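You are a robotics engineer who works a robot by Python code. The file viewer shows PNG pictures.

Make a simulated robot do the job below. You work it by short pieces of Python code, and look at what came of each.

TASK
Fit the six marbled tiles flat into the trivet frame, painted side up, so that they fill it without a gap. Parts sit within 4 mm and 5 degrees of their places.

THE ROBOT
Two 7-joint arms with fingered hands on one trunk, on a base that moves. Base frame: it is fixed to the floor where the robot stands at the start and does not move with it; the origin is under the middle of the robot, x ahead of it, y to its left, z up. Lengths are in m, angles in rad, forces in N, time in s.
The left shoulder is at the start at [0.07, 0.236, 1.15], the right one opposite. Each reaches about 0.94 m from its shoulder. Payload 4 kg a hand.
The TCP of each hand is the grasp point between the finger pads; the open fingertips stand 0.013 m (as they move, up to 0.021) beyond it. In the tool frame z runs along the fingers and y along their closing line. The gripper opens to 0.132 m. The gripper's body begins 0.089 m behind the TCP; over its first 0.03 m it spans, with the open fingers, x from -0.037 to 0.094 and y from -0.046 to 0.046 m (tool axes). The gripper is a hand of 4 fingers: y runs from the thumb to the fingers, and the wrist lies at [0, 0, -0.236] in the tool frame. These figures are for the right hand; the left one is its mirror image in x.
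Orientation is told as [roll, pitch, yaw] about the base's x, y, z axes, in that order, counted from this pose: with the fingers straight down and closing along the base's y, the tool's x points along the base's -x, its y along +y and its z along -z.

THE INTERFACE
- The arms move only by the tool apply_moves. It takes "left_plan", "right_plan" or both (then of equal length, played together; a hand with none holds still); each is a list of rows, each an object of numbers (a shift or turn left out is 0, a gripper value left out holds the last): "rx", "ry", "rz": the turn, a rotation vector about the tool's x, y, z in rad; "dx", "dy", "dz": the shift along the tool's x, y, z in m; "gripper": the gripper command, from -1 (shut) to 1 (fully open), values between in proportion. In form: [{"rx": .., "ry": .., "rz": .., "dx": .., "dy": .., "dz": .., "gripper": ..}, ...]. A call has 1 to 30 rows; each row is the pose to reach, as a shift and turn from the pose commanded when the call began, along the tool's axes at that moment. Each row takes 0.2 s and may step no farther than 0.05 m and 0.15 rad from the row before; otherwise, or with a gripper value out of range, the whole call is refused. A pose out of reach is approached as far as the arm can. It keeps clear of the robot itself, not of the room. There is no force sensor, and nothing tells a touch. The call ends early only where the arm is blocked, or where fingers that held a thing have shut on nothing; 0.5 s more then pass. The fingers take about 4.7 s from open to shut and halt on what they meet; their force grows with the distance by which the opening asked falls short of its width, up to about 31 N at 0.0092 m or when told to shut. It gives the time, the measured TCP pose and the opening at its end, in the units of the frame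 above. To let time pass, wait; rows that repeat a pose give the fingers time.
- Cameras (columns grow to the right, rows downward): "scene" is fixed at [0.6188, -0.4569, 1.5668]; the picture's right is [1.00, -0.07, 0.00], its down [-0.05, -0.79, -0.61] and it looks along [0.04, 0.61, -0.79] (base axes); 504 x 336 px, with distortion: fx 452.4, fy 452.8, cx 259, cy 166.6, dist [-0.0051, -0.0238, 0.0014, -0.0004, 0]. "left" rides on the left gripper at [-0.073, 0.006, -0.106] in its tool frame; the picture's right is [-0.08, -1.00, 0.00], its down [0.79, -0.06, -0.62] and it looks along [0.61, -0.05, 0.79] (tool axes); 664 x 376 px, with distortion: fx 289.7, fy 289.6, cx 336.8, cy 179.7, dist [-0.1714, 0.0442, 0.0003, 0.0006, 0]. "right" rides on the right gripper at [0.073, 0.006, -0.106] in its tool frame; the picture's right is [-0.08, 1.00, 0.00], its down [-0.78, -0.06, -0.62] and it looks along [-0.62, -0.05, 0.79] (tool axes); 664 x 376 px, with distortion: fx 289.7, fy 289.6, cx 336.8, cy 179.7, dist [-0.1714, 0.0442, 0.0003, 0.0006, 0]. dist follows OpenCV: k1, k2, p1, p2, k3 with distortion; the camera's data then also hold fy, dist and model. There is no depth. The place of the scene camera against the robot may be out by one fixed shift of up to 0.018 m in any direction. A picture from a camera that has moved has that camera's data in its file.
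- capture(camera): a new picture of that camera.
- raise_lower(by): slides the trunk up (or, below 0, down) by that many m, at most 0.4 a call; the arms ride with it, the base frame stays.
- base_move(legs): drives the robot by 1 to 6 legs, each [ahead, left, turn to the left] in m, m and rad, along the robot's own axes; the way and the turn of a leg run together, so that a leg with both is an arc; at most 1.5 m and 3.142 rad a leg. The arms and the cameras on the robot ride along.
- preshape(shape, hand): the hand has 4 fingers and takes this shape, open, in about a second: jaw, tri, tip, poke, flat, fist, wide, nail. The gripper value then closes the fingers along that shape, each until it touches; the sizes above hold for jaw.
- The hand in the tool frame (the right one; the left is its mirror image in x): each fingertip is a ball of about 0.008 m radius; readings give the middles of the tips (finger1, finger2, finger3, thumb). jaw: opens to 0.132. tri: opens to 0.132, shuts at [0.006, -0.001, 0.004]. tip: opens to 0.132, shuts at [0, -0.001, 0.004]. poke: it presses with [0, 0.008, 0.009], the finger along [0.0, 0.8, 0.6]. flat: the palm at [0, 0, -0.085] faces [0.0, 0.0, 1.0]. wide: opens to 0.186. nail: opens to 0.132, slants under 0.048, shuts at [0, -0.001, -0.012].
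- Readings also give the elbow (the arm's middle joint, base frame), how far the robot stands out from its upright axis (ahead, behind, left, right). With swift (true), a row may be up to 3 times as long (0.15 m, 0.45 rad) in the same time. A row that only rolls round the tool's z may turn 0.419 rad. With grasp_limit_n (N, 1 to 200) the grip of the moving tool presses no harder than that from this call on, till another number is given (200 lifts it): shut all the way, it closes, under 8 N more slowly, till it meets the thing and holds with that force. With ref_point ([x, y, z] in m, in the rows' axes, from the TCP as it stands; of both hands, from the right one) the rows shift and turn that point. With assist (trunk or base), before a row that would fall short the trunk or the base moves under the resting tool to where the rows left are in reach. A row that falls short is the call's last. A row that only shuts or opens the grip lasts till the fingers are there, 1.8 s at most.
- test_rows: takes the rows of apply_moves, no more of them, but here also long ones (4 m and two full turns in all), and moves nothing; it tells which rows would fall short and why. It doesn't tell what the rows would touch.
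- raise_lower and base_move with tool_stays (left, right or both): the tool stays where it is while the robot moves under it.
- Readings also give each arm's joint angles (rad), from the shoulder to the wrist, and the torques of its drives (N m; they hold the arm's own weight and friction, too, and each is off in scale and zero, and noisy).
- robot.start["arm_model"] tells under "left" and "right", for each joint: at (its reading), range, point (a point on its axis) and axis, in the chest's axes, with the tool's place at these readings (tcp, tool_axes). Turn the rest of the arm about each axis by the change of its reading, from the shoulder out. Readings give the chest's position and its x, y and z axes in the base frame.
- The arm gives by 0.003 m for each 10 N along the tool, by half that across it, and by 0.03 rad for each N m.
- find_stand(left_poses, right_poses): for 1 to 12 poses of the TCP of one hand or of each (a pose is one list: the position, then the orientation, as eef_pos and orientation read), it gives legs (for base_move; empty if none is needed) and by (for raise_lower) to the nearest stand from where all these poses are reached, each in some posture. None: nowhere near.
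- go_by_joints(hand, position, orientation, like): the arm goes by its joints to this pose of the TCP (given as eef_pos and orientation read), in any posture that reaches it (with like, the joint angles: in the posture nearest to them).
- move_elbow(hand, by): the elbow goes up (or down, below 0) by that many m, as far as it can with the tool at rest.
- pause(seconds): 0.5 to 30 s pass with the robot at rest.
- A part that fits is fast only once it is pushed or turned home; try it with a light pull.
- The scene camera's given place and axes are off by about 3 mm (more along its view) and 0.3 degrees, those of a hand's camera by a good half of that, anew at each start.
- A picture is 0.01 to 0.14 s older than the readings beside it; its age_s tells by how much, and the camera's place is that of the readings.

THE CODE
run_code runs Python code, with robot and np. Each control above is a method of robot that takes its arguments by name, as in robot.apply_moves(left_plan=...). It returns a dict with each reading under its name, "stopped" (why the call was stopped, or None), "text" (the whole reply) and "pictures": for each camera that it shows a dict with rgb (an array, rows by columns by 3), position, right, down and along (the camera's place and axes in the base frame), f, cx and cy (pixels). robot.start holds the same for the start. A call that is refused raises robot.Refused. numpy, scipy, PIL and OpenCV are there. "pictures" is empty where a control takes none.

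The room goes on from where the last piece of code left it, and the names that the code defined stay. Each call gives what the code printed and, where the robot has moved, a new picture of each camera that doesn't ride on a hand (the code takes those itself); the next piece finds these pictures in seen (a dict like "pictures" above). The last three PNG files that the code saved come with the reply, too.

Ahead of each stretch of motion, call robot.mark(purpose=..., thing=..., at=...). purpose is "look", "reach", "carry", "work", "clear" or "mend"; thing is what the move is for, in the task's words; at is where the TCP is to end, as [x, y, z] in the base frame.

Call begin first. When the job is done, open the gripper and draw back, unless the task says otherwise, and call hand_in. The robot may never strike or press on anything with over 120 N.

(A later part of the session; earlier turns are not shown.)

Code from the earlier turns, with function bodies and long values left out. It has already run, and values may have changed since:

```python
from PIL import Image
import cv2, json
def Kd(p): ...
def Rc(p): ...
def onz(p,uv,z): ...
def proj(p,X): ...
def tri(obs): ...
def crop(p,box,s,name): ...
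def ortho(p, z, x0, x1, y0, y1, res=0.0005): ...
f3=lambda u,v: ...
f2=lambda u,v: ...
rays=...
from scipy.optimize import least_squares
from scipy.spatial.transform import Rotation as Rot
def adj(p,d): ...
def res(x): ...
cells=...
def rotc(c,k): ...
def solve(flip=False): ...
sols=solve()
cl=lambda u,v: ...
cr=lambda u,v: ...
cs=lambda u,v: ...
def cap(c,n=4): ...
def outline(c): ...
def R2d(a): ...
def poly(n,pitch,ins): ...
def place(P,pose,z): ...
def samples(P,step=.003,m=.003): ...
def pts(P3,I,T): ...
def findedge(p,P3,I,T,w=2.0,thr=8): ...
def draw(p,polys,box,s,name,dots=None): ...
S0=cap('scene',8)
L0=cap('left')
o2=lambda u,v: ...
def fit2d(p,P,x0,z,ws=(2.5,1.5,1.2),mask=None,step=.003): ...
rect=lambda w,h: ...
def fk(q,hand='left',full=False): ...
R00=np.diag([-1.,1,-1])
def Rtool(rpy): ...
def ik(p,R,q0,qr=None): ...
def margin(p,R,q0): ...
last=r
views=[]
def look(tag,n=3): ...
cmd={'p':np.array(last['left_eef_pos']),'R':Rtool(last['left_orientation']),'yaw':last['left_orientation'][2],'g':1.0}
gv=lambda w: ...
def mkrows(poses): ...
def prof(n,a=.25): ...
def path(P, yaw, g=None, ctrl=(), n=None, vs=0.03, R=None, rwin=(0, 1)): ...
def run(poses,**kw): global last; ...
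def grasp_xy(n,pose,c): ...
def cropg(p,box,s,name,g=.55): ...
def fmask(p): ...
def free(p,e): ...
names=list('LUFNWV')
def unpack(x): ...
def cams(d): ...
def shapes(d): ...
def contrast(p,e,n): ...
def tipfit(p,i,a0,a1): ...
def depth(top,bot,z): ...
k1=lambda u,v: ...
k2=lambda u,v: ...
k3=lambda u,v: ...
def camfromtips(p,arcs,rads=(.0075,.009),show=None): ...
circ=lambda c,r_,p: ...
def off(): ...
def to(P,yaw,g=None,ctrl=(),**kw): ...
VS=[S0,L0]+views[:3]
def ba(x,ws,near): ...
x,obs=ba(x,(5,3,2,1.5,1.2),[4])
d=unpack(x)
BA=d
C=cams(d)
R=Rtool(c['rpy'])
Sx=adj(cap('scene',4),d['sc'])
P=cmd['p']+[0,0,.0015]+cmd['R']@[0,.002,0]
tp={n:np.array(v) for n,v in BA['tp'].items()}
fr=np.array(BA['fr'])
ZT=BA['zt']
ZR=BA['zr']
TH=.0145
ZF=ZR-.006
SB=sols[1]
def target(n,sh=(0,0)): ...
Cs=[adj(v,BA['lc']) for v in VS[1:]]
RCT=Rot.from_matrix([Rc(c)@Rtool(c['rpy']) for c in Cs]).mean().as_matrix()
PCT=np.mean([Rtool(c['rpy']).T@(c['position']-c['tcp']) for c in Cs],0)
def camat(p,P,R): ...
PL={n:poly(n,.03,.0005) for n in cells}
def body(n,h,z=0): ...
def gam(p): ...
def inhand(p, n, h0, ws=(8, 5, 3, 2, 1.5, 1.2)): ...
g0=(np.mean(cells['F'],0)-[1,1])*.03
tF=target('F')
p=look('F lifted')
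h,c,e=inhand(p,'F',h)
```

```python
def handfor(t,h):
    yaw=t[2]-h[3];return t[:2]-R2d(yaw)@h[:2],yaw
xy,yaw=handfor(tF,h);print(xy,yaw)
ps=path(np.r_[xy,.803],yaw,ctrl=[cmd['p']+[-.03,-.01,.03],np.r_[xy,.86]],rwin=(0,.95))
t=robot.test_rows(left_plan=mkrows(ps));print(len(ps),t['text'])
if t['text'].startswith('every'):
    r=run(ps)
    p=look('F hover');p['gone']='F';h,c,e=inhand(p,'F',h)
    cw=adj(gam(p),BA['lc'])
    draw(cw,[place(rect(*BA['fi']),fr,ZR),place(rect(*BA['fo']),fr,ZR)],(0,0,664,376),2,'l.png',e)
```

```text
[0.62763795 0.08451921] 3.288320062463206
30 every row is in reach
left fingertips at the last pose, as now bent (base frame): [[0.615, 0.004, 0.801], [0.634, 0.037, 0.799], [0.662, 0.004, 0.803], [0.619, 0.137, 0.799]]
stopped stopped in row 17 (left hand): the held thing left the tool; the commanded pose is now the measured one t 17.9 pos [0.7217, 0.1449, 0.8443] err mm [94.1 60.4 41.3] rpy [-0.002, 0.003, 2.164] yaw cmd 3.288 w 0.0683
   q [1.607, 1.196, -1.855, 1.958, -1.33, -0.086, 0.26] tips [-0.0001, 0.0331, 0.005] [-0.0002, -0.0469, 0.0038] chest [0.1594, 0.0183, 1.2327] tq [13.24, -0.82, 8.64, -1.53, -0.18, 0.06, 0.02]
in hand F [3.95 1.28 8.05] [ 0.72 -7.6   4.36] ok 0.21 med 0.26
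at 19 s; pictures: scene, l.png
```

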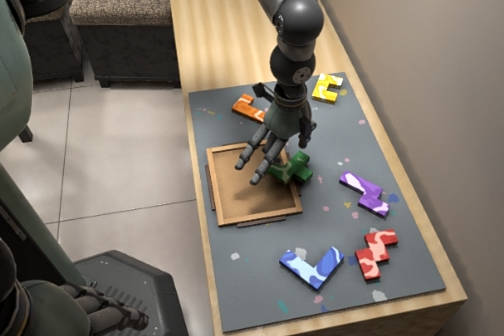

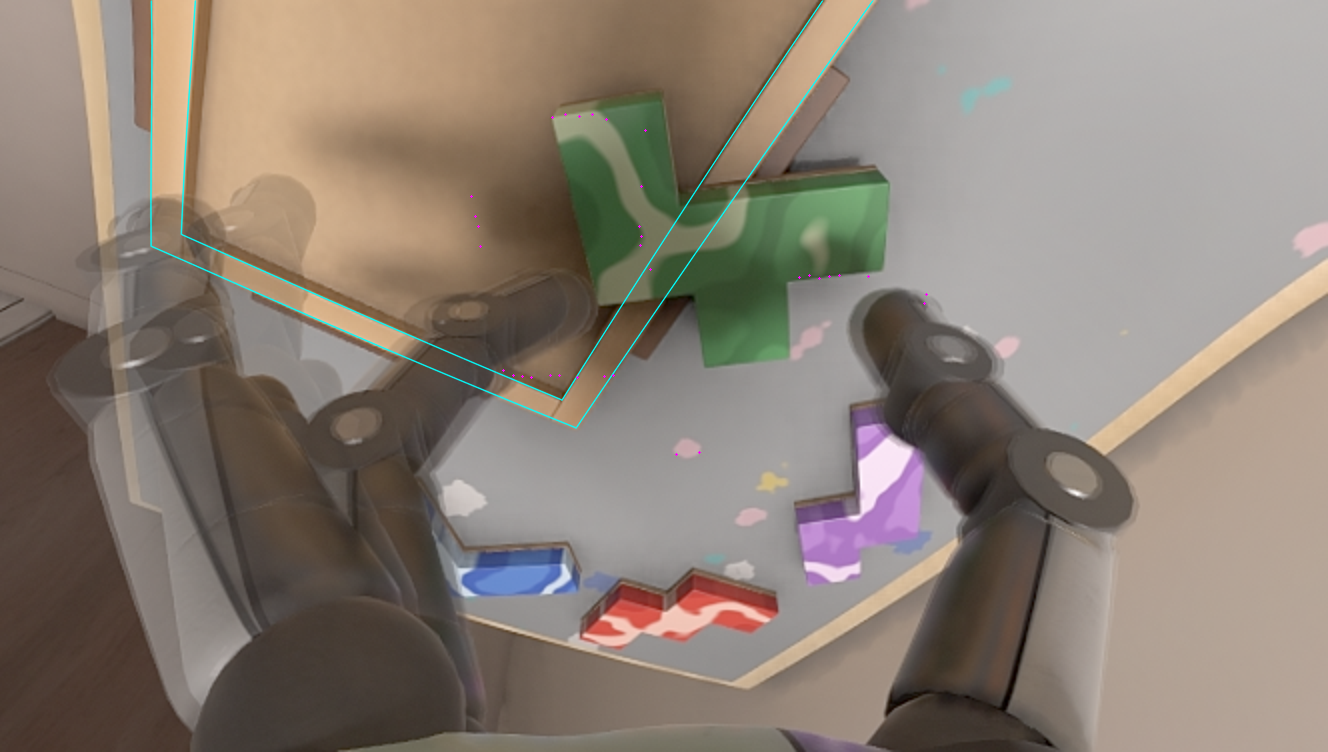

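```python
print(last['text'])
ims=[]
for i in range(6):
    a=robot.capture(camera='left');ims.append(a['pictures']['left']['rgb'])
print(a['text'],a.keys())
g=lambda im:(255*(im/255.)**.55).astype(np.uint8)
Image.fromarray(g(np.vstack([np.hstack(ims[i:i+2]) for i in (0,2,4)]))).save('c.png')
Image.fromarray(g(np.vstack([np.hstack([views[2]['rgb'],views[3]['rgb']]),np.hstack([views[4]['rgb'],views[5]['rgb']])]))).save('c2.png')
for v in views: print(v['tag'],v['tips'].tolist())
Sx=adj(cap('scene',1),BA['sc']);cropg(Sx,(200,90,340,230),8,'c3.png')
```

```text
t: 17.9
left_eef_pos: [0.7217, 0.1449, 0.8443]
left_orientation: [-0.002, 0.003, 2.164]
left_grip_width: 0.0683
left_shape: tip
left_fingertips: [[-0.023, 0.0827, 0.0009], [-0.0001, 0.0331, 0.005], [0.0226, 0.0886, -0.0021], [-0.0002, -0.0469, 0.0038]]
left_joint angles: [1.607, 1.196, -1.855, 1.958, -1.33, -0.086, 0.26]
left_joint torques: [13.24, -0.82, 8.64, -1.53, -0.18, 0.06, 0.02]
left_elbow: [0.6088, 0.3951, 1.2298]
right_eef_pos: [0.4691, -0.3485, 1.1432]
right_orientation: [0.001, 0.002, -0.49]
right_grip_width: 0.1319
right_shape: jaw
right_fingertips: [[0.0227, 0.0746, 0.0043], [0.0006, 0.0746, 0.005], [-0.0234, 0.0745, 0.0057], [-0.0002, -0.0755, 0.0042]]
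right_joint angles: [2.414, 0.63, -1.937, 1.99, -1.457, 0.67, 1.272]
right_joint torques: [14.59, -2.73, 6.35, -6.26, 0.09, -0.16, -0.16]
right_elbow: [0.2028, -0.4787, 1.4468]
left joints allow a turn about the tool's z of: [3.316, -2.793]
trunk travel left (down, up): [-0.712, 0.228]
robot x, y, heading: [0.1558, 0.0189, -0.492]
stands out: [0.504, 0.288, 0.624, 0.491]
chest position: [0.1594, 0.0183, 1.2327]
chest axes: [[0.8827, -0.4699, -0.0029], [0.4699, 0.8827, -0.0007], [0.0029, -0.0008, 1.0]]
stopped in row 17 (left hand): the held thing left the tool; the commanded pose is now the measured one
taken dict_keys(['stopped', 'text', 'taken', 'pictures'])
after base [[-0.0229, 0.0935, -0.0046], [-0.0007, 0.0738, 0.0057], [0.0229, 0.0933, -0.0047], [-0.0001, -0.0764, 0.0028]]
over F [[-0.0224, 0.0993, -0.0107], [-0.0002, 0.0609, 0.005], [0.0234, 0.1028, -0.0119], [-0.0006, -0.0613, 0.0041]]
at F [[-0.0224, 0.0993, -0.0107], [-0.0002, 0.0609, 0.005], [0.0234, 0.1028, -0.0119], [-0.0006, -0.0613, 0.0041]]
F gripped [[-0.0233, 0.0897, -0.0023], [0.0003, 0.0478, 0.0048], [0.0222, 0.0898, -0.0021], [-0.0002, -0.0537, 0.0039]]
F lifted [[-0.0228, 0.078, 0.0033], [0.0003, 0.0478, 0.0048], [0.0233, 0.0854, 0.0006], [-0.0002, -0.0537, 0.0039]]
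F hover [[-0.023, 0.0827, 0.0009], [-0.0001, 0.0331, 0.005], [0.0226, 0.0886, -0.0021], [-0.0002, -0.0469, 0.0038]]
at 20 s; pictures: c.png, c2.png, c3.png
```

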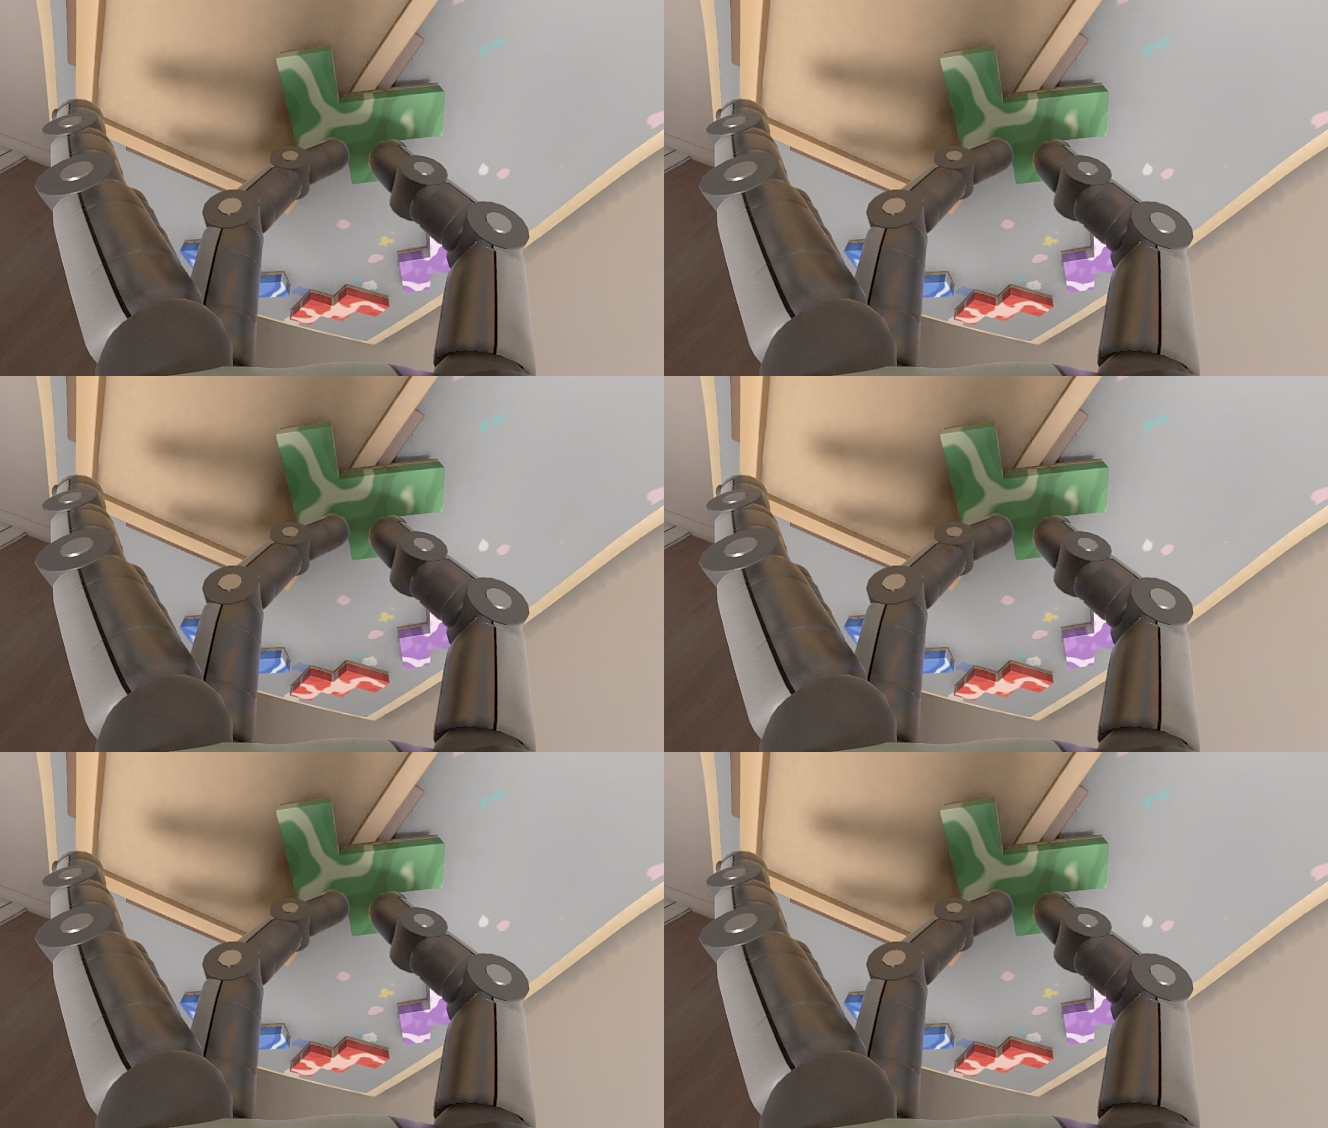

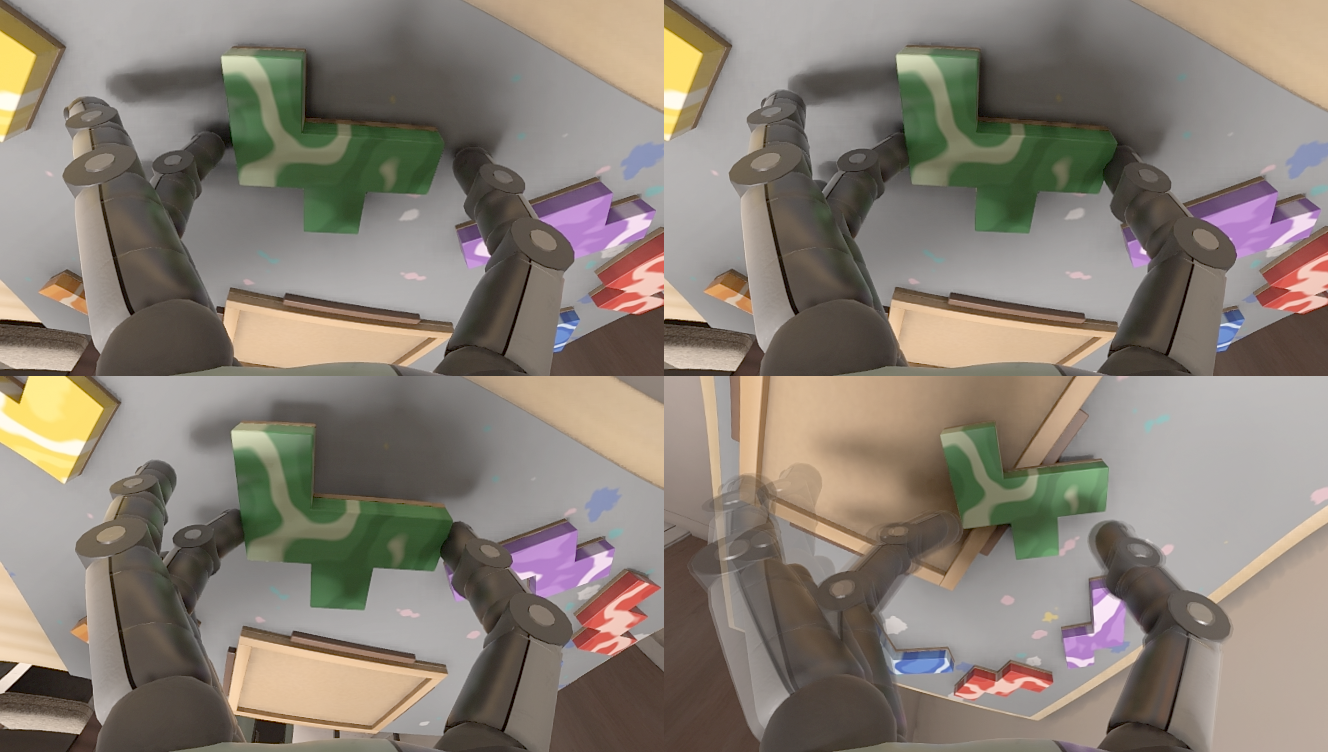

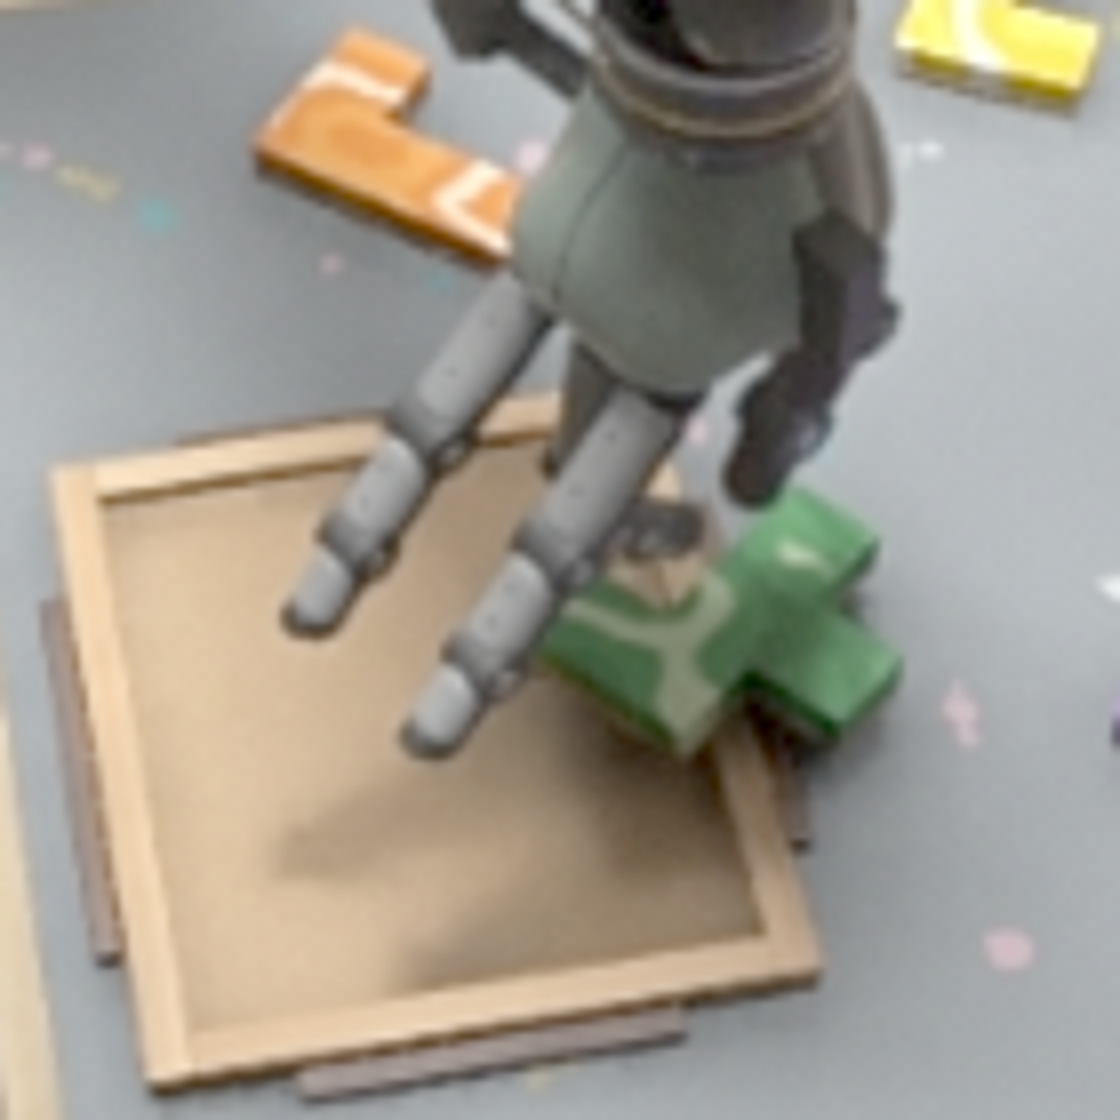

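```python
def resync():
    cmd['p']=np.array(last['left_eef_pos']);cmd['R']=Rtool(last['left_orientation']);y=last['left_orientation'][2];cmd['yaw']=y if y>-1.2 else y+2*np.pi
resync()
_run=run
def run(poses,**kw):
    r=_run(poses,**kw);print('   idle',r['left_fingertips'][0],r['left_fingertips'][2])
    if r['stopped']: resync()
    return r
placed={}   # tiles in the frame
onmat=set('LUNWV')
def statics():
    return [place(rect(*BA['fo']),fr,ZR),place(rect(*BA['fi']),fr,ZR)]+[place(PL[n],tp[n],ZT) for n in onmat]
def prismmask(c,tops,grow=5):
    m=np.zeros(c['rgb'].shape[:2],np.uint8)
    for P in tops:
        for dz in np.linspace(0,TH,5):
            Q=np.concatenate([np.linspace(P[i],P[(i+1)%len(P)],8) for i in range(len(P))])-[0,0,dz]
            u=proj(c,Q)
            if (u<-5e3).any(): continue
            cv2.fillPoly(m,[np.clip(u,-5e3,5e3).round().astype(np.int32)],1)
    return cv2.dilate(m,np.ones((grow,grow),np.uint8))>0
def notin(m,e):
    H,W=m.shape;return ~m[np.clip(e[:,1].round().astype(int),0,H-1),np.clip(e[:,0].round().astype(int),0,W-1)]
def locate(p,held=None,extra=(),ws=(5,3,2,1.5,1.2)):
    # hand pose from the frame's edges and the tiles on the mat
    fmask(p);g=gam(p);R0_=Rtool(p['rpy']);x=np.zeros(6)
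    pose=lambda x:(p['tcp']+x[:3],Rot.from_rotvec(x[3:]).as_matrix()@R0_)
    for w in ws:
        P,R=pose(x);c=camat(g,P,R)
        occ=[place(PL[n],placed[n],ZF+TH) for n in placed]+list(extra)
        if held: occ.append(P+body(*held)@(R@R00).T)
        m=prismmask(c,occ,7);ob=[]
        for Q in statics():
            I,T=samples(Q,.003);e,nn,ok=findedge(c,Q,I,T,w,4);ok&=free(p,e)&notin(m,e)
            ob.append((pts(Q,I,T)[ok],e[ok],nn[ok]))
        X,e,nn=[np.concatenate(a) for a in zip(*ob)];k=contrast(p,e,nn)*.22
        def f(x):
            o=(((proj(camat(g,*pose(x)),X)-e)*nn).sum(1)+k)/max(.4,w/5);o=np.sign(o)*np.sqrt(np.log1p(o*o))
            return np.r_[o*.6,x[:3]/.0015,x[3:]/.003]
        r=least_squares(f,x,x_scale='jac');x=r.x
    print('locate',(x*1000).round(1),len(e),np.median(abs(r.fun[:-6])/.6*.4).round(2))
    P,R=pose(x);p['P'],p['R']=P,R;return P,R,camat(g,P,R),e
def fit6(cs,n,h0,ws=(8,5,3,2,1.5,1.2),flat=None):
    h=np.array(h0,float);I,T=samples(PL[n],.002,.002)
    for w in ws:
        ob=[]
        for c,sc in cs:
            e,nn,ok=findedge(c,body(n,h),I,T,max(1.2,w*sc),3.5);ok&=free(c,e);ob.append((c,e,nn,ok,contrast(c,e,nn)*.3))
        r=least_squares(lambda h:np.concatenate([(((proj(c,pts(body(n,h),I,T))-e)*nn).sum(1)+k)[ok] for c,e,nn,ok,k in ob]),h,loss='cauchy',f_scale=max(.4,w/5),x_scale=[1,1,1,20,20,20]);h=r.x
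    print('fit6',n,h[:3].round(4),np.degrees(h[3:]).round(2),[o[3].mean().round(2) for o in ob],np.median(abs(r.fun)).round(2))
    return h,ob[0][1][ob[0][3]]
p=views[5];P,R,c,e=locate(p)
print(PL['F'].round(3))
uv=np.array([f2(*u) for u in [(706,366),(791,357),(787,283),(883,270),(889,181),(678,207),(664,100),(553,118),(598,305),(694,295)]])
r=least_squares(lambda h:(proj(c,body('F',h))-uv).ravel(),[.74,.15,.795,2.2,0,0]);print(r.x,r.fun.round(1))
hF,e2=fit6([(c,1),(gam(Sx),.3)],'F',r.x,ws=(2,1.5,1.2))
print(body('F',hF,-TH).round(4),ZT-TH,ZR)
draw(c,statics()+[body('F',hF)],(0,0,664,376),2,'l.png',e)
draw(gam(Sx),statics()+[body('F',hF)],(200,90,340,230),8,'c3.png')
```

```text
locate [3.2 0.4 0.8 0.7 2.7 0.6] 422 0.17
[[-0.044 -0.02 ]
 [-0.014 -0.02 ]
 [-0.014 -0.05 ]
 [ 0.014 -0.05 ]
 [ 0.014  0.01 ]
 [ 0.044  0.01 ]
 [ 0.044  0.038]
 [-0.014  0.038]
 [-0.014  0.008]
 [-0.044  0.008]]
[0.74376019 0.1417162  0.78166498 1.76661529 0.0082945  0.58629169] [  5.6 -22.3 -19.2 -31.4  16.8  24.6  -6.   17.6 -87.5  16.3  42.1 -24.4
  -0.2   0.3  25.5  48.   41.8 -24.7 -20.3  -3.5]
fit6 F [0.7446 0.1411 0.7816] [100.88   0.75  33.39] [np.float64(0.3), np.float64(0.75)] 0.46
[[0.7729 0.116  0.7472]
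 [0.7673 0.1406 0.7635]
 [0.7967 0.1455 0.7663]
 [0.7913 0.1692 0.782 ]
 [0.7324 0.1594 0.7764]
 [0.7267 0.1839 0.7927]
 [0.6982 0.1792 0.79  ]
 [0.7093 0.1309 0.758 ]
 [0.7388 0.1358 0.7608]
 [0.7445 0.1112 0.7445]] 0.7717514574022925 0.7832871235224482
at 20 s; pictures: l.png, c3.png
```

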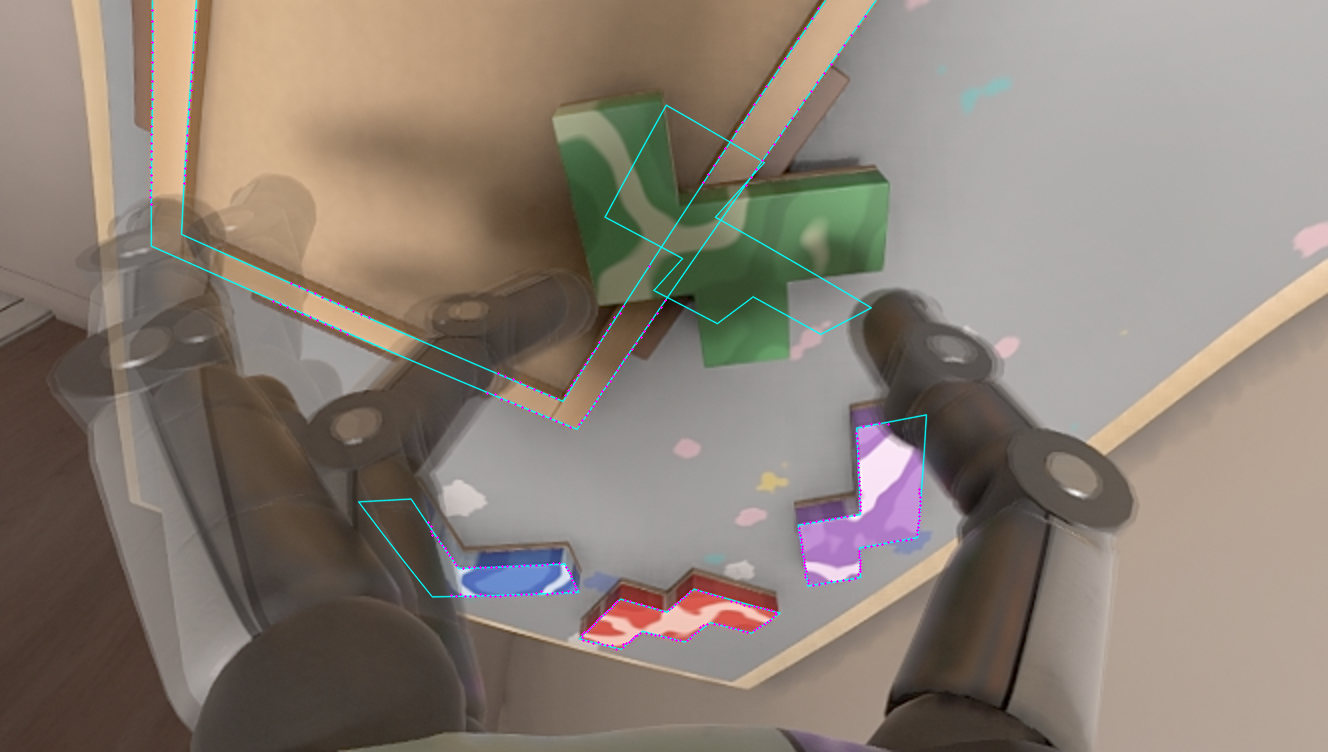

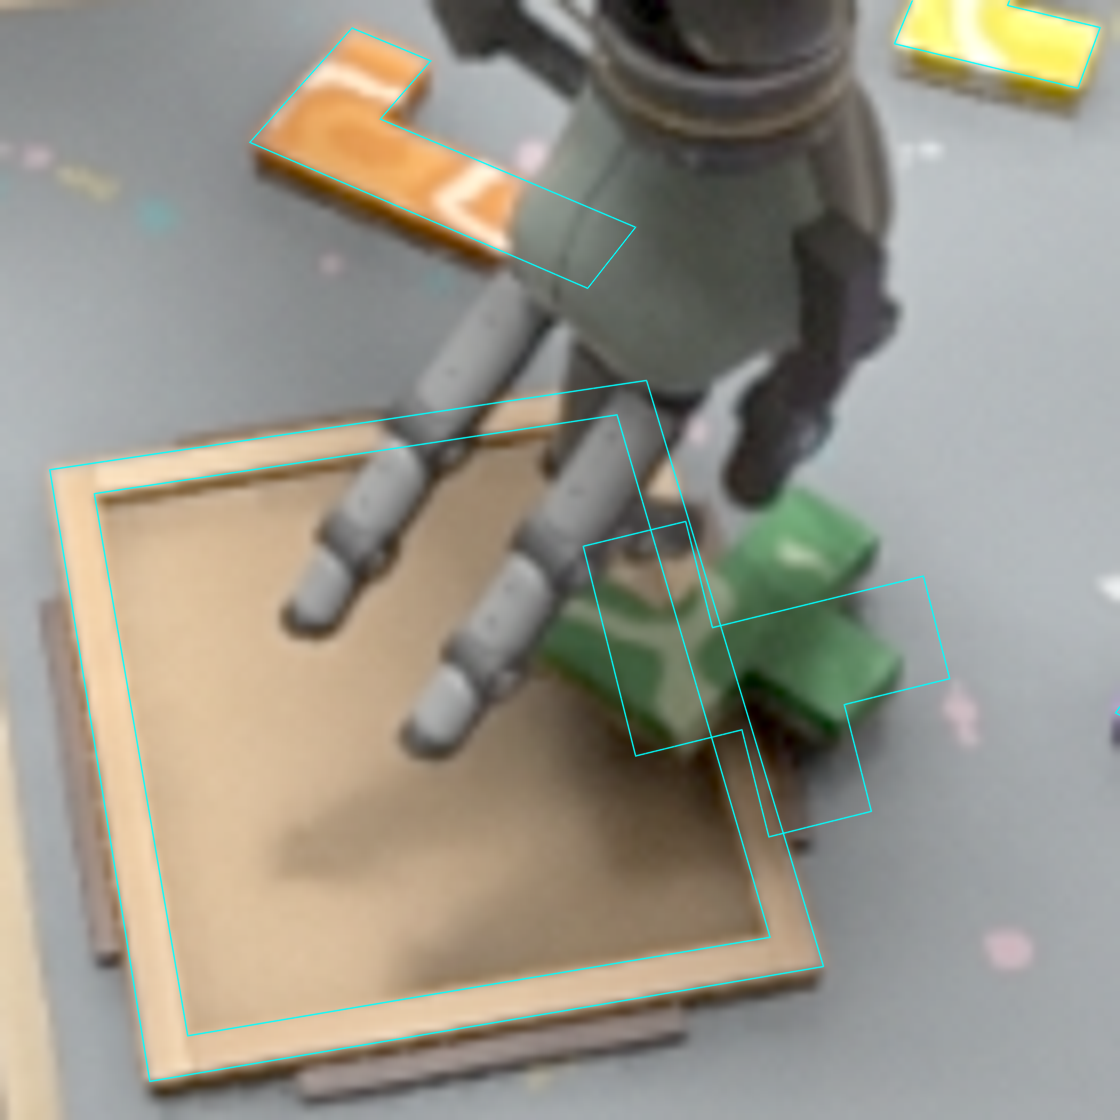

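```python
uv=np.roll(uv,-1,0)
r=least_squares(lambda h:(proj(c,body('F',h))-uv).ravel(),[.74,.15,.795,2.2,0,0]);print(r.x,r.fun.round(1))
hF,e2=fit6([(c,1),(gam(Sx),.3)],'F',r.x,ws=(2,1.5,1.2))
print(body('F',hF,-TH).round(4),ZT-TH,ZR)
RF=Rot.from_euler('zyx',hF[3:]).as_matrix();print(RF,np.degrees(np.arccos(RF[2,2])))
draw(c,statics()+[body('F',hF)],(200,0,520,230),4,'l.png',e2)
```

```text
[ 0.73638039  0.1470319   0.79795797  2.37872769  0.0152834  -0.00824754] [-0.7  0.1  0.4 -0.8  0.1  0.1  0.2  0.3  0.4  0.  -0.5  0.1 -0.2  0.1
  0.8  0.3  0.2 -0.9 -0.6  0.8]
fit6 F [0.7359 0.147  0.7984] [ 1.3637e+02  3.7000e-01 -9.0000e-02] [np.float64(1.0), np.float64(0.95)] 0.16
[[0.7822 0.1311 0.7836]
 [0.7605 0.1518 0.7837]
 [0.7812 0.1735 0.7835]
 [0.7602 0.1935 0.7836]
 [0.7188 0.1501 0.784 ]
 [0.6971 0.1708 0.7841]
 [0.6771 0.1498 0.7842]
 [0.7198 0.1091 0.784 ]
 [0.7405 0.1308 0.7839]
 [0.7622 0.1101 0.7838]] 0.7717514574022925 0.7832871235224482
[[-0.72382975 -0.68994908  0.00638403]
 [ 0.68996929 -0.72383709  0.00149834]
 [ 0.00358722  0.00548932  0.9999785 ]] 0.37571975181253636
at 20 s; pictures: l.png
```

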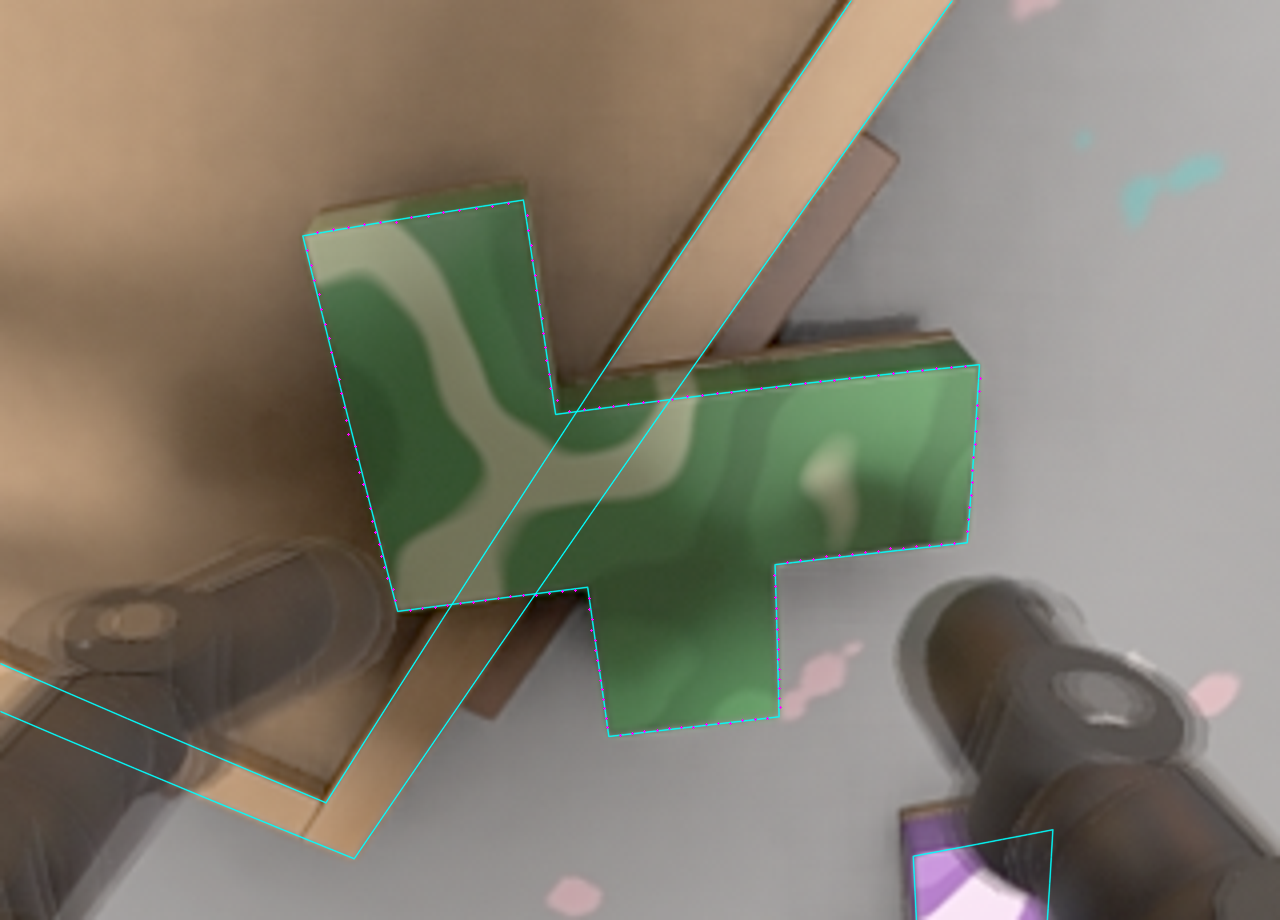

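```python
def intool(uv,x0):
    c=camat(p,np.zeros(3),np.eye(3));v=rays(c,uv)[0];return ((PCT+v*(x0-PCT[0])/v[0])*1000).round(1)
k4=lambda u,v:(140+u/4-.4,40+v/4-.4)
for nm,dip,pip in [('thumb132',f2(1036,354),f2(1049,463)),('thumb106',f2(1005,353),f2(1085,480)),('thumb grip',k4(1378,542),(1206-664,243)),('thumb lifted',k4(1400,540),(541,617-376)),('thumb60',f2(950,349),f2(1074,474)),('thumb0',(425,169),(526,221))]:
    print(nm,intool(dip,-.0105),intool(pip,-.011))
for nm,dip in [('f106',f2(345,320)),('fgrip',k4(215,472)),('flift',k4(211,472)),('f60',f2(465,311)),('f0',(290,156))]:
    print(nm,intool(dip,-.009))
```

```text
thumb132 [-10.5 -71.1 -18.3] [-11.  -56.7 -49.1]
thumb106 [-10.5 -63.4 -18.7] [-11.  -61.6 -52.7]
thumb grip [-10.5 -55.1 -18.8] [-11.  -60.7 -54. ]
thumb lifted [-10.5 -57.9 -18.2] [-11.  -60.8 -53.2]
thumb60 [-10.5 -51.  -18.6] [-11.  -60.2 -51.4]
thumb0 [-10.5 -30.5 -17.3] [-11.  -59.9 -44.4]
f106 [ -9.   67.1 -18.7]
fgrip [ -9.   59.2 -16.6]
flift [ -9.   59.6 -16.6]
f60 [ -9.   44.4 -13.6]
f0 [ -9.   21.8 -12. ]
at 20 s; pictures: none, as the robot has not moved
```

```python
tFnow=np.array([hF[0],hF[1],hF[3]]);gc=(0.5,1.07)
g=grasp_xy('F',tFnow,gc);yaw=hF[3]-np.pi/2
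robot.mark(purpose='mend',thing='green marbled tile',at=[float(g[0]),float(g[1]),0.7945])
ps=path(np.r_[g,.818],yaw,ctrl=[np.r_[g,.845]]);ps=[(a,b,gv(.074)) for a,b,_ in ps]
r=run(ps,grasp_limit_n=200)
p=look('over F2');P,R,c,e=locate(p,extra=[body('F',hF)]);print('true-cmd',((P-cmd['p'])*1000).round(1),np.degrees(Rot.from_matrix(R@cmd['R'].T).as_rotvec()).round(2))
draw(c,statics()+[body('F',hF)],(0,0,664,376),2,'l.png',e)
```

```text
stopped None t 23.4 pos [0.7503, 0.1377, 0.8189] err mm [ 0.8 -1.7  0.9] rpy [0.0, 0.003, 0.812] yaw cmd 0.809 w 0.0739
   q [1.592, 1.122, -1.929, 1.813, -1.239, -0.07, -1.164] tips [0.0001, 0.0449, 0.0047] [0.0006, -0.0463, 0.0038] chest [0.1596, 0.0177, 1.2346] tq [14.85, -0.01, 8.66, -0.83, -0.07, -0.07, 0.16]
   idle [-0.023, 0.1025, -0.013] [0.0231, 0.1009, -0.0095]
locate [ 0.6  0.3 -0.8  1.8  2.8 -0.4] 456 0.19
true-cmd [ 1.5 -1.4  0.1] [-0.02  0.28  0.13]
at 23 s; pictures: scene, l.png
```

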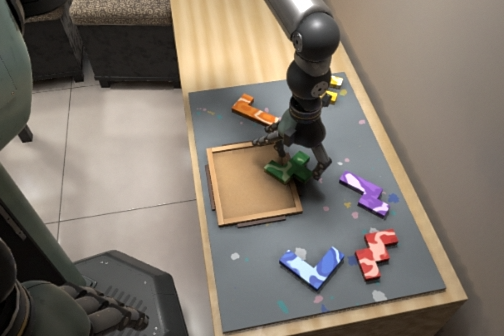

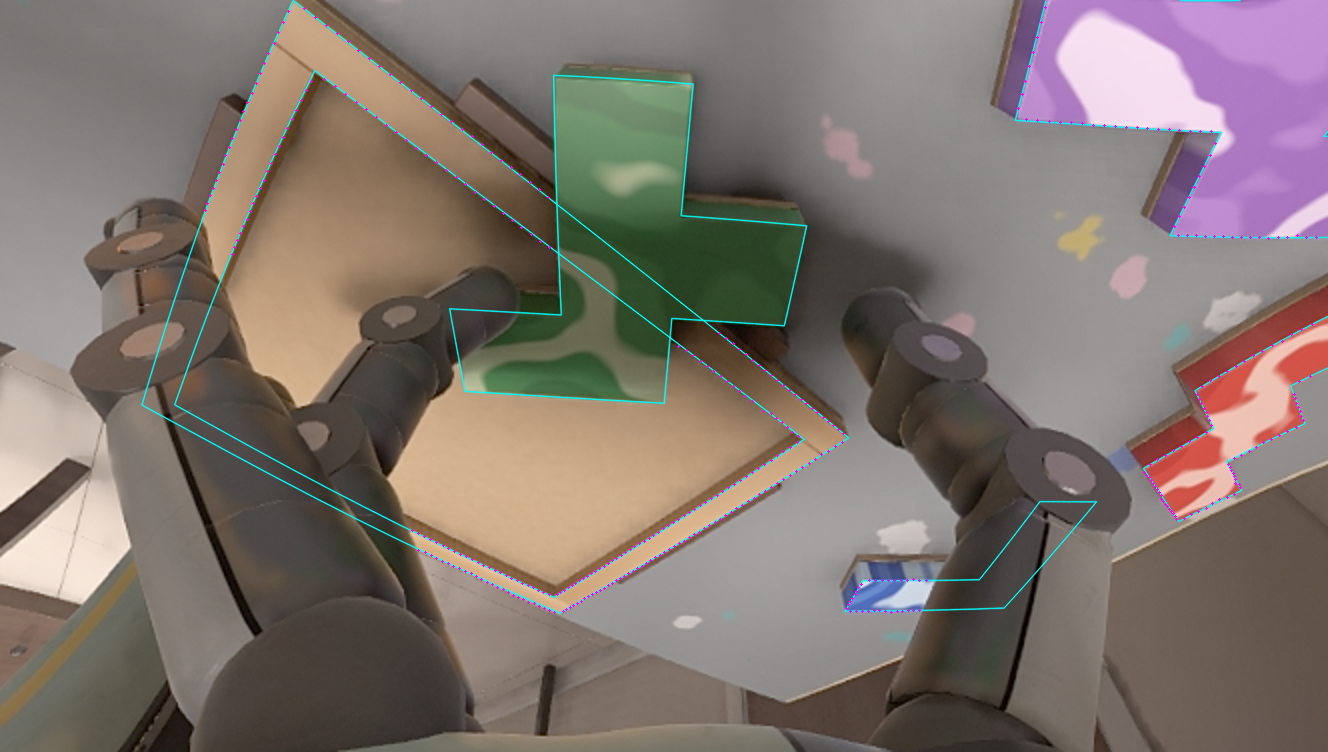

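```python
def aim(p,P,yaw,level=True):
    # command that brings the hand, as the picture locates it, to this pose
    Rd=Rtool([0,0,yaw]);return np.array(P)-(p['P']-cmd['p']), (cmd['R']@p['R'].T@Rd)
def goto(p,P,yaw,g=None,ctrl=(),**kw):
    Pc,Rc_=aim(p,P,yaw);return path(Pc,yaw,g,ctrl=[np.array(k)+Pc-P for k in ctrl],R=Rc_,**kw)
ps=goto(p,np.r_[g,.7945],yaw,n=4);ps+=[ps[-1],(ps[-1][0],ps[-1][1],gv(.053))]
r=run(ps)
p=look('F gripped2',2);cropg(p,(0,0,664,376),2,'l.png')
g0=R2d(np.pi/2)@((np.mean(cells['F'],0)-gc)*.03)
h,c,e=inhand(p,'F',[g0[0],g0[1],.0035,np.pi/2,0,0])
```

```text
stopped None t 26.0 pos [0.745, 0.1411, 0.7933] err mm [-3.   0.2 -1.1] rpy [0.001, -0.002, 0.809] yaw cmd 0.807 w 0.0543
   q [1.541, 1.114, -1.941, 1.794, -1.183, -0.101, -1.182] tips [0.0, 0.0386, 0.005] [0.0001, -0.0335, 0.0027] chest [0.1587, 0.0174, 1.2352] tq [16.15, -0.08, 9.59, -2.04, 0.38, -0.71, 0.03]
   idle [-0.023, 0.0917, -0.0032] [0.0231, 0.0801, 0.004]
in hand F [-4.39 18.94  5.12] [90.9  -1.86 -1.29] ok 0.73 med 0.2
at 26 s; pictures: scene, l.png
```

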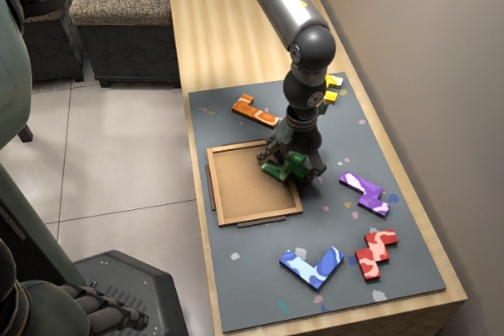

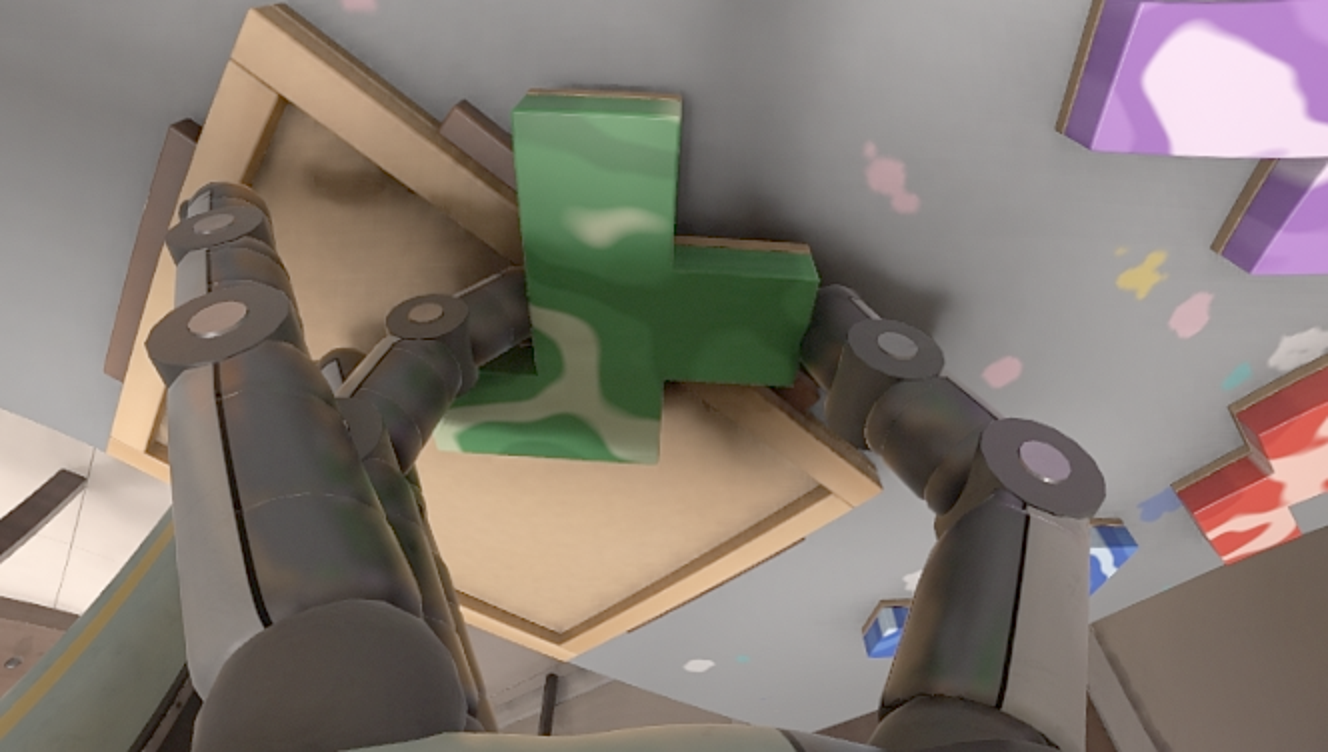

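```python
robot.mark(purpose='carry',thing='green marbled tile',at=[*map(float,grasp_xy('F',tF,gc)),0.788])
r=run(path(cmd['p']+[-.002,0,.012],cmd['yaw'],R=cmd['R'],n=3))
p=look('F lifted2',1);h,c,e=inhand(p,'F',h)
draw(c,[body('F',h)],(0,0,664,376),2,'l.png',e)
```

```text
stopped None t 27.1 pos [0.7452, 0.1421, 0.8067] err mm [-0.8  1.2  0.3] rpy [-0.005, -0.001, 0.805] yaw cmd 0.807 w 0.0548
   q [1.564, 1.131, -1.927, 1.82, -1.213, -0.096, -1.175] tips [0.0005, 0.0361, 0.0055] [0.0006, -0.0344, 0.0031] chest [0.1593, 0.0186, 1.2351] tq [15.2, 0.7, 8.87, -0.67, -0.15, -0.09, 0.2]
   idle [-0.0231, 0.0853, 0.001] [0.0228, 0.0882, 0.0002]
in hand F [-4.62 17.61  4.41] [90.87 -3.3  -0.29] ok 0.75 med 0.19
at 27 s; pictures: scene, l.png
```

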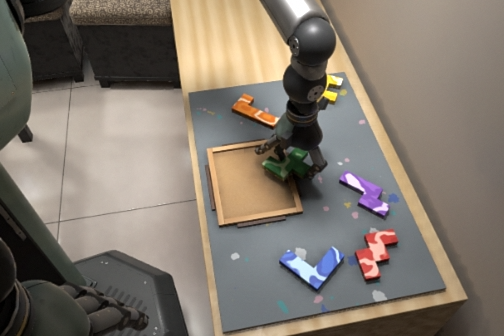

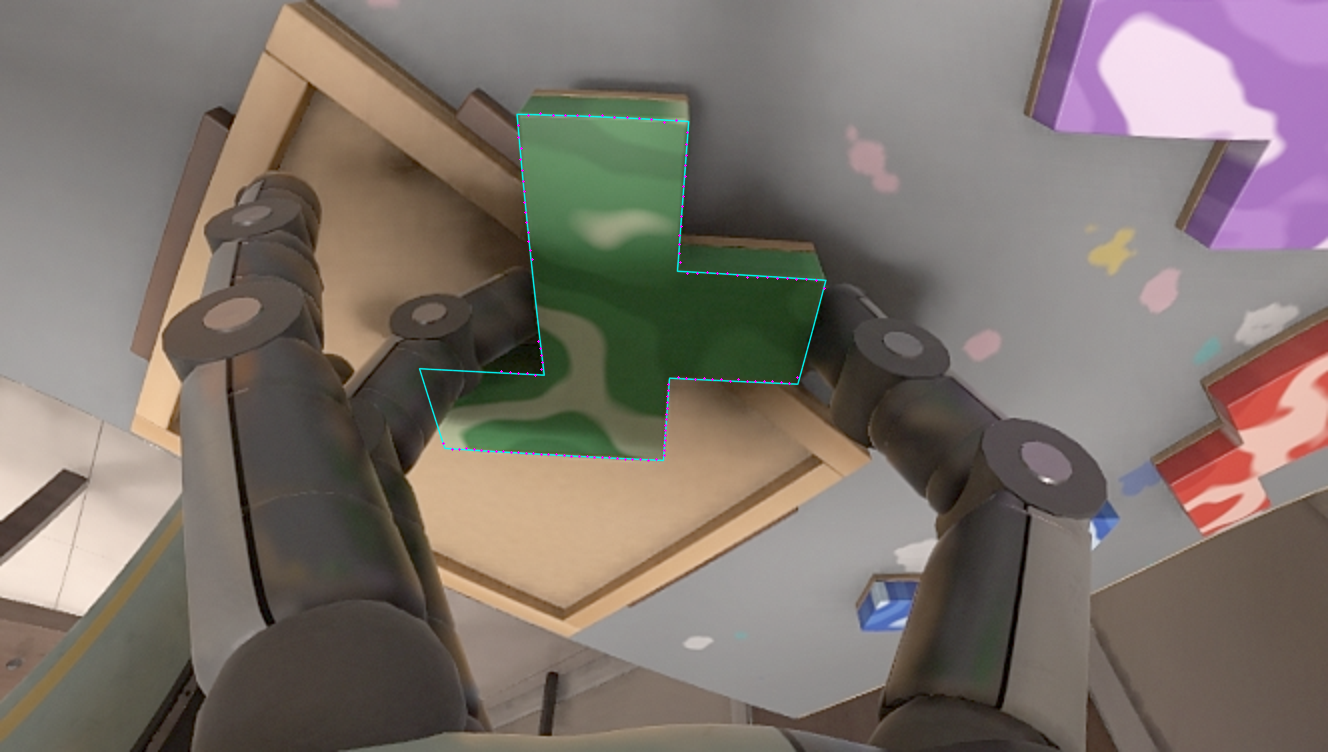

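```python
def toframe(X):
    X=np.atleast_2d(X);return np.c_[(X[:,:2]-fr[:2])@R2d(fr[2]),X[:,2]-ZF]
def status(tag,n,h,box=(0,0,664,376),s=2):
    p=look(tag,2);h,c,e=inhand(p,n,h);P,R,c,e2=locate(p,(n,h));M=R@R00
    top=P+body(n,h)@M.T;bot=P+body(n,h,-TH)@M.T;Rt=M@Rot.from_euler('zyx',h[3:]).as_matrix()
    cb=P+M@h[:3]-Rt[:,2]*TH;t=target(n);ang=np.arctan2(Rt[1,0]-Rt[0,1],Rt[0,0]+Rt[1,1])
    print('true-cmd',((P-cmd['p'])*1000).round(1),np.degrees(Rot.from_matrix(R@cmd['R'].T).as_rotvec()).round(2))
    print('tile off its place (frame axes) mm',((cb[:2]-t[:2])@R2d(fr[2])*1000).round(2),'deg',np.degrees((ang-t[2]+np.pi)%(2*np.pi)-np.pi).round(2),'underside over floor',((bot[:,2]-ZF)*1000).round(1))
    draw(c,statics()+[top,(place(PL[n],t,ZF+TH),(255,255,0))]+[place(PL[k],placed[k],ZF+TH) for k in placed],box,s,'l.png',np.r_[e,e2])
    return p,h
xy,yaw=handfor(target('F',(.002,.002)),h)
r=run(path(np.r_[xy,.801],yaw,ctrl=[np.r_[xy,.812]]))
p,h=status('F hover2','F',h)
```

```text
stopped None t 30.0 pos [0.6466, 0.0882, 0.8012] err mm [ 0.4 -0.3  0.2] rpy [0.002, -0.003, 1.684] yaw cmd 1.688 w 0.0548
   q [1.515, 1.049, -1.913, 2.11, -1.246, -0.222, 0.061] tips [0.0005, 0.0361, 0.0055] [0.0006, -0.0344, 0.0031] chest [0.1585, 0.0178, 1.2322] tq [13.9, 1.23, 7.8, -0.38, -0.1, 0.02, 0.07]
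   idle [-0.0232, 0.0793, 0.0025] [0.0223, 0.0869, -0.0001]
in hand F [-4.53 17.46  4.64] [ 9.103e+01 -3.300e+00 -4.000e-02] ok 0.75 med 0.21
code14:21: RuntimeWarning: invalid value encountered in cast
  return ~m[np.clip(e[:,1].round().astype(int),0,H-1),np.clip(e[:,0].round().astype(int),0,W-1)]
code23:24: RuntimeWarning: invalid value encountered in cast
  H,W=m.shape;return ~m[np.clip(e[:,1].round().astype(int),0,H-1),np.clip(e[:,0].round().astype(int),0,W-1)]
locate [ 1.9  0.2  0.3  1.  -0.7  2.7] 303 0.23
true-cmd [ 2.3 -0.1  0.5] [ 0.22  0.09 -0.08]
tile off its place (frame axes) mm [4.46 2.55] deg 0.07 underside over floor [15.7 15.6 17.5 17.5 13.8 13.8 12.  12.  13.9 13.9]
at 30 s; pictures: scene, l.png
```

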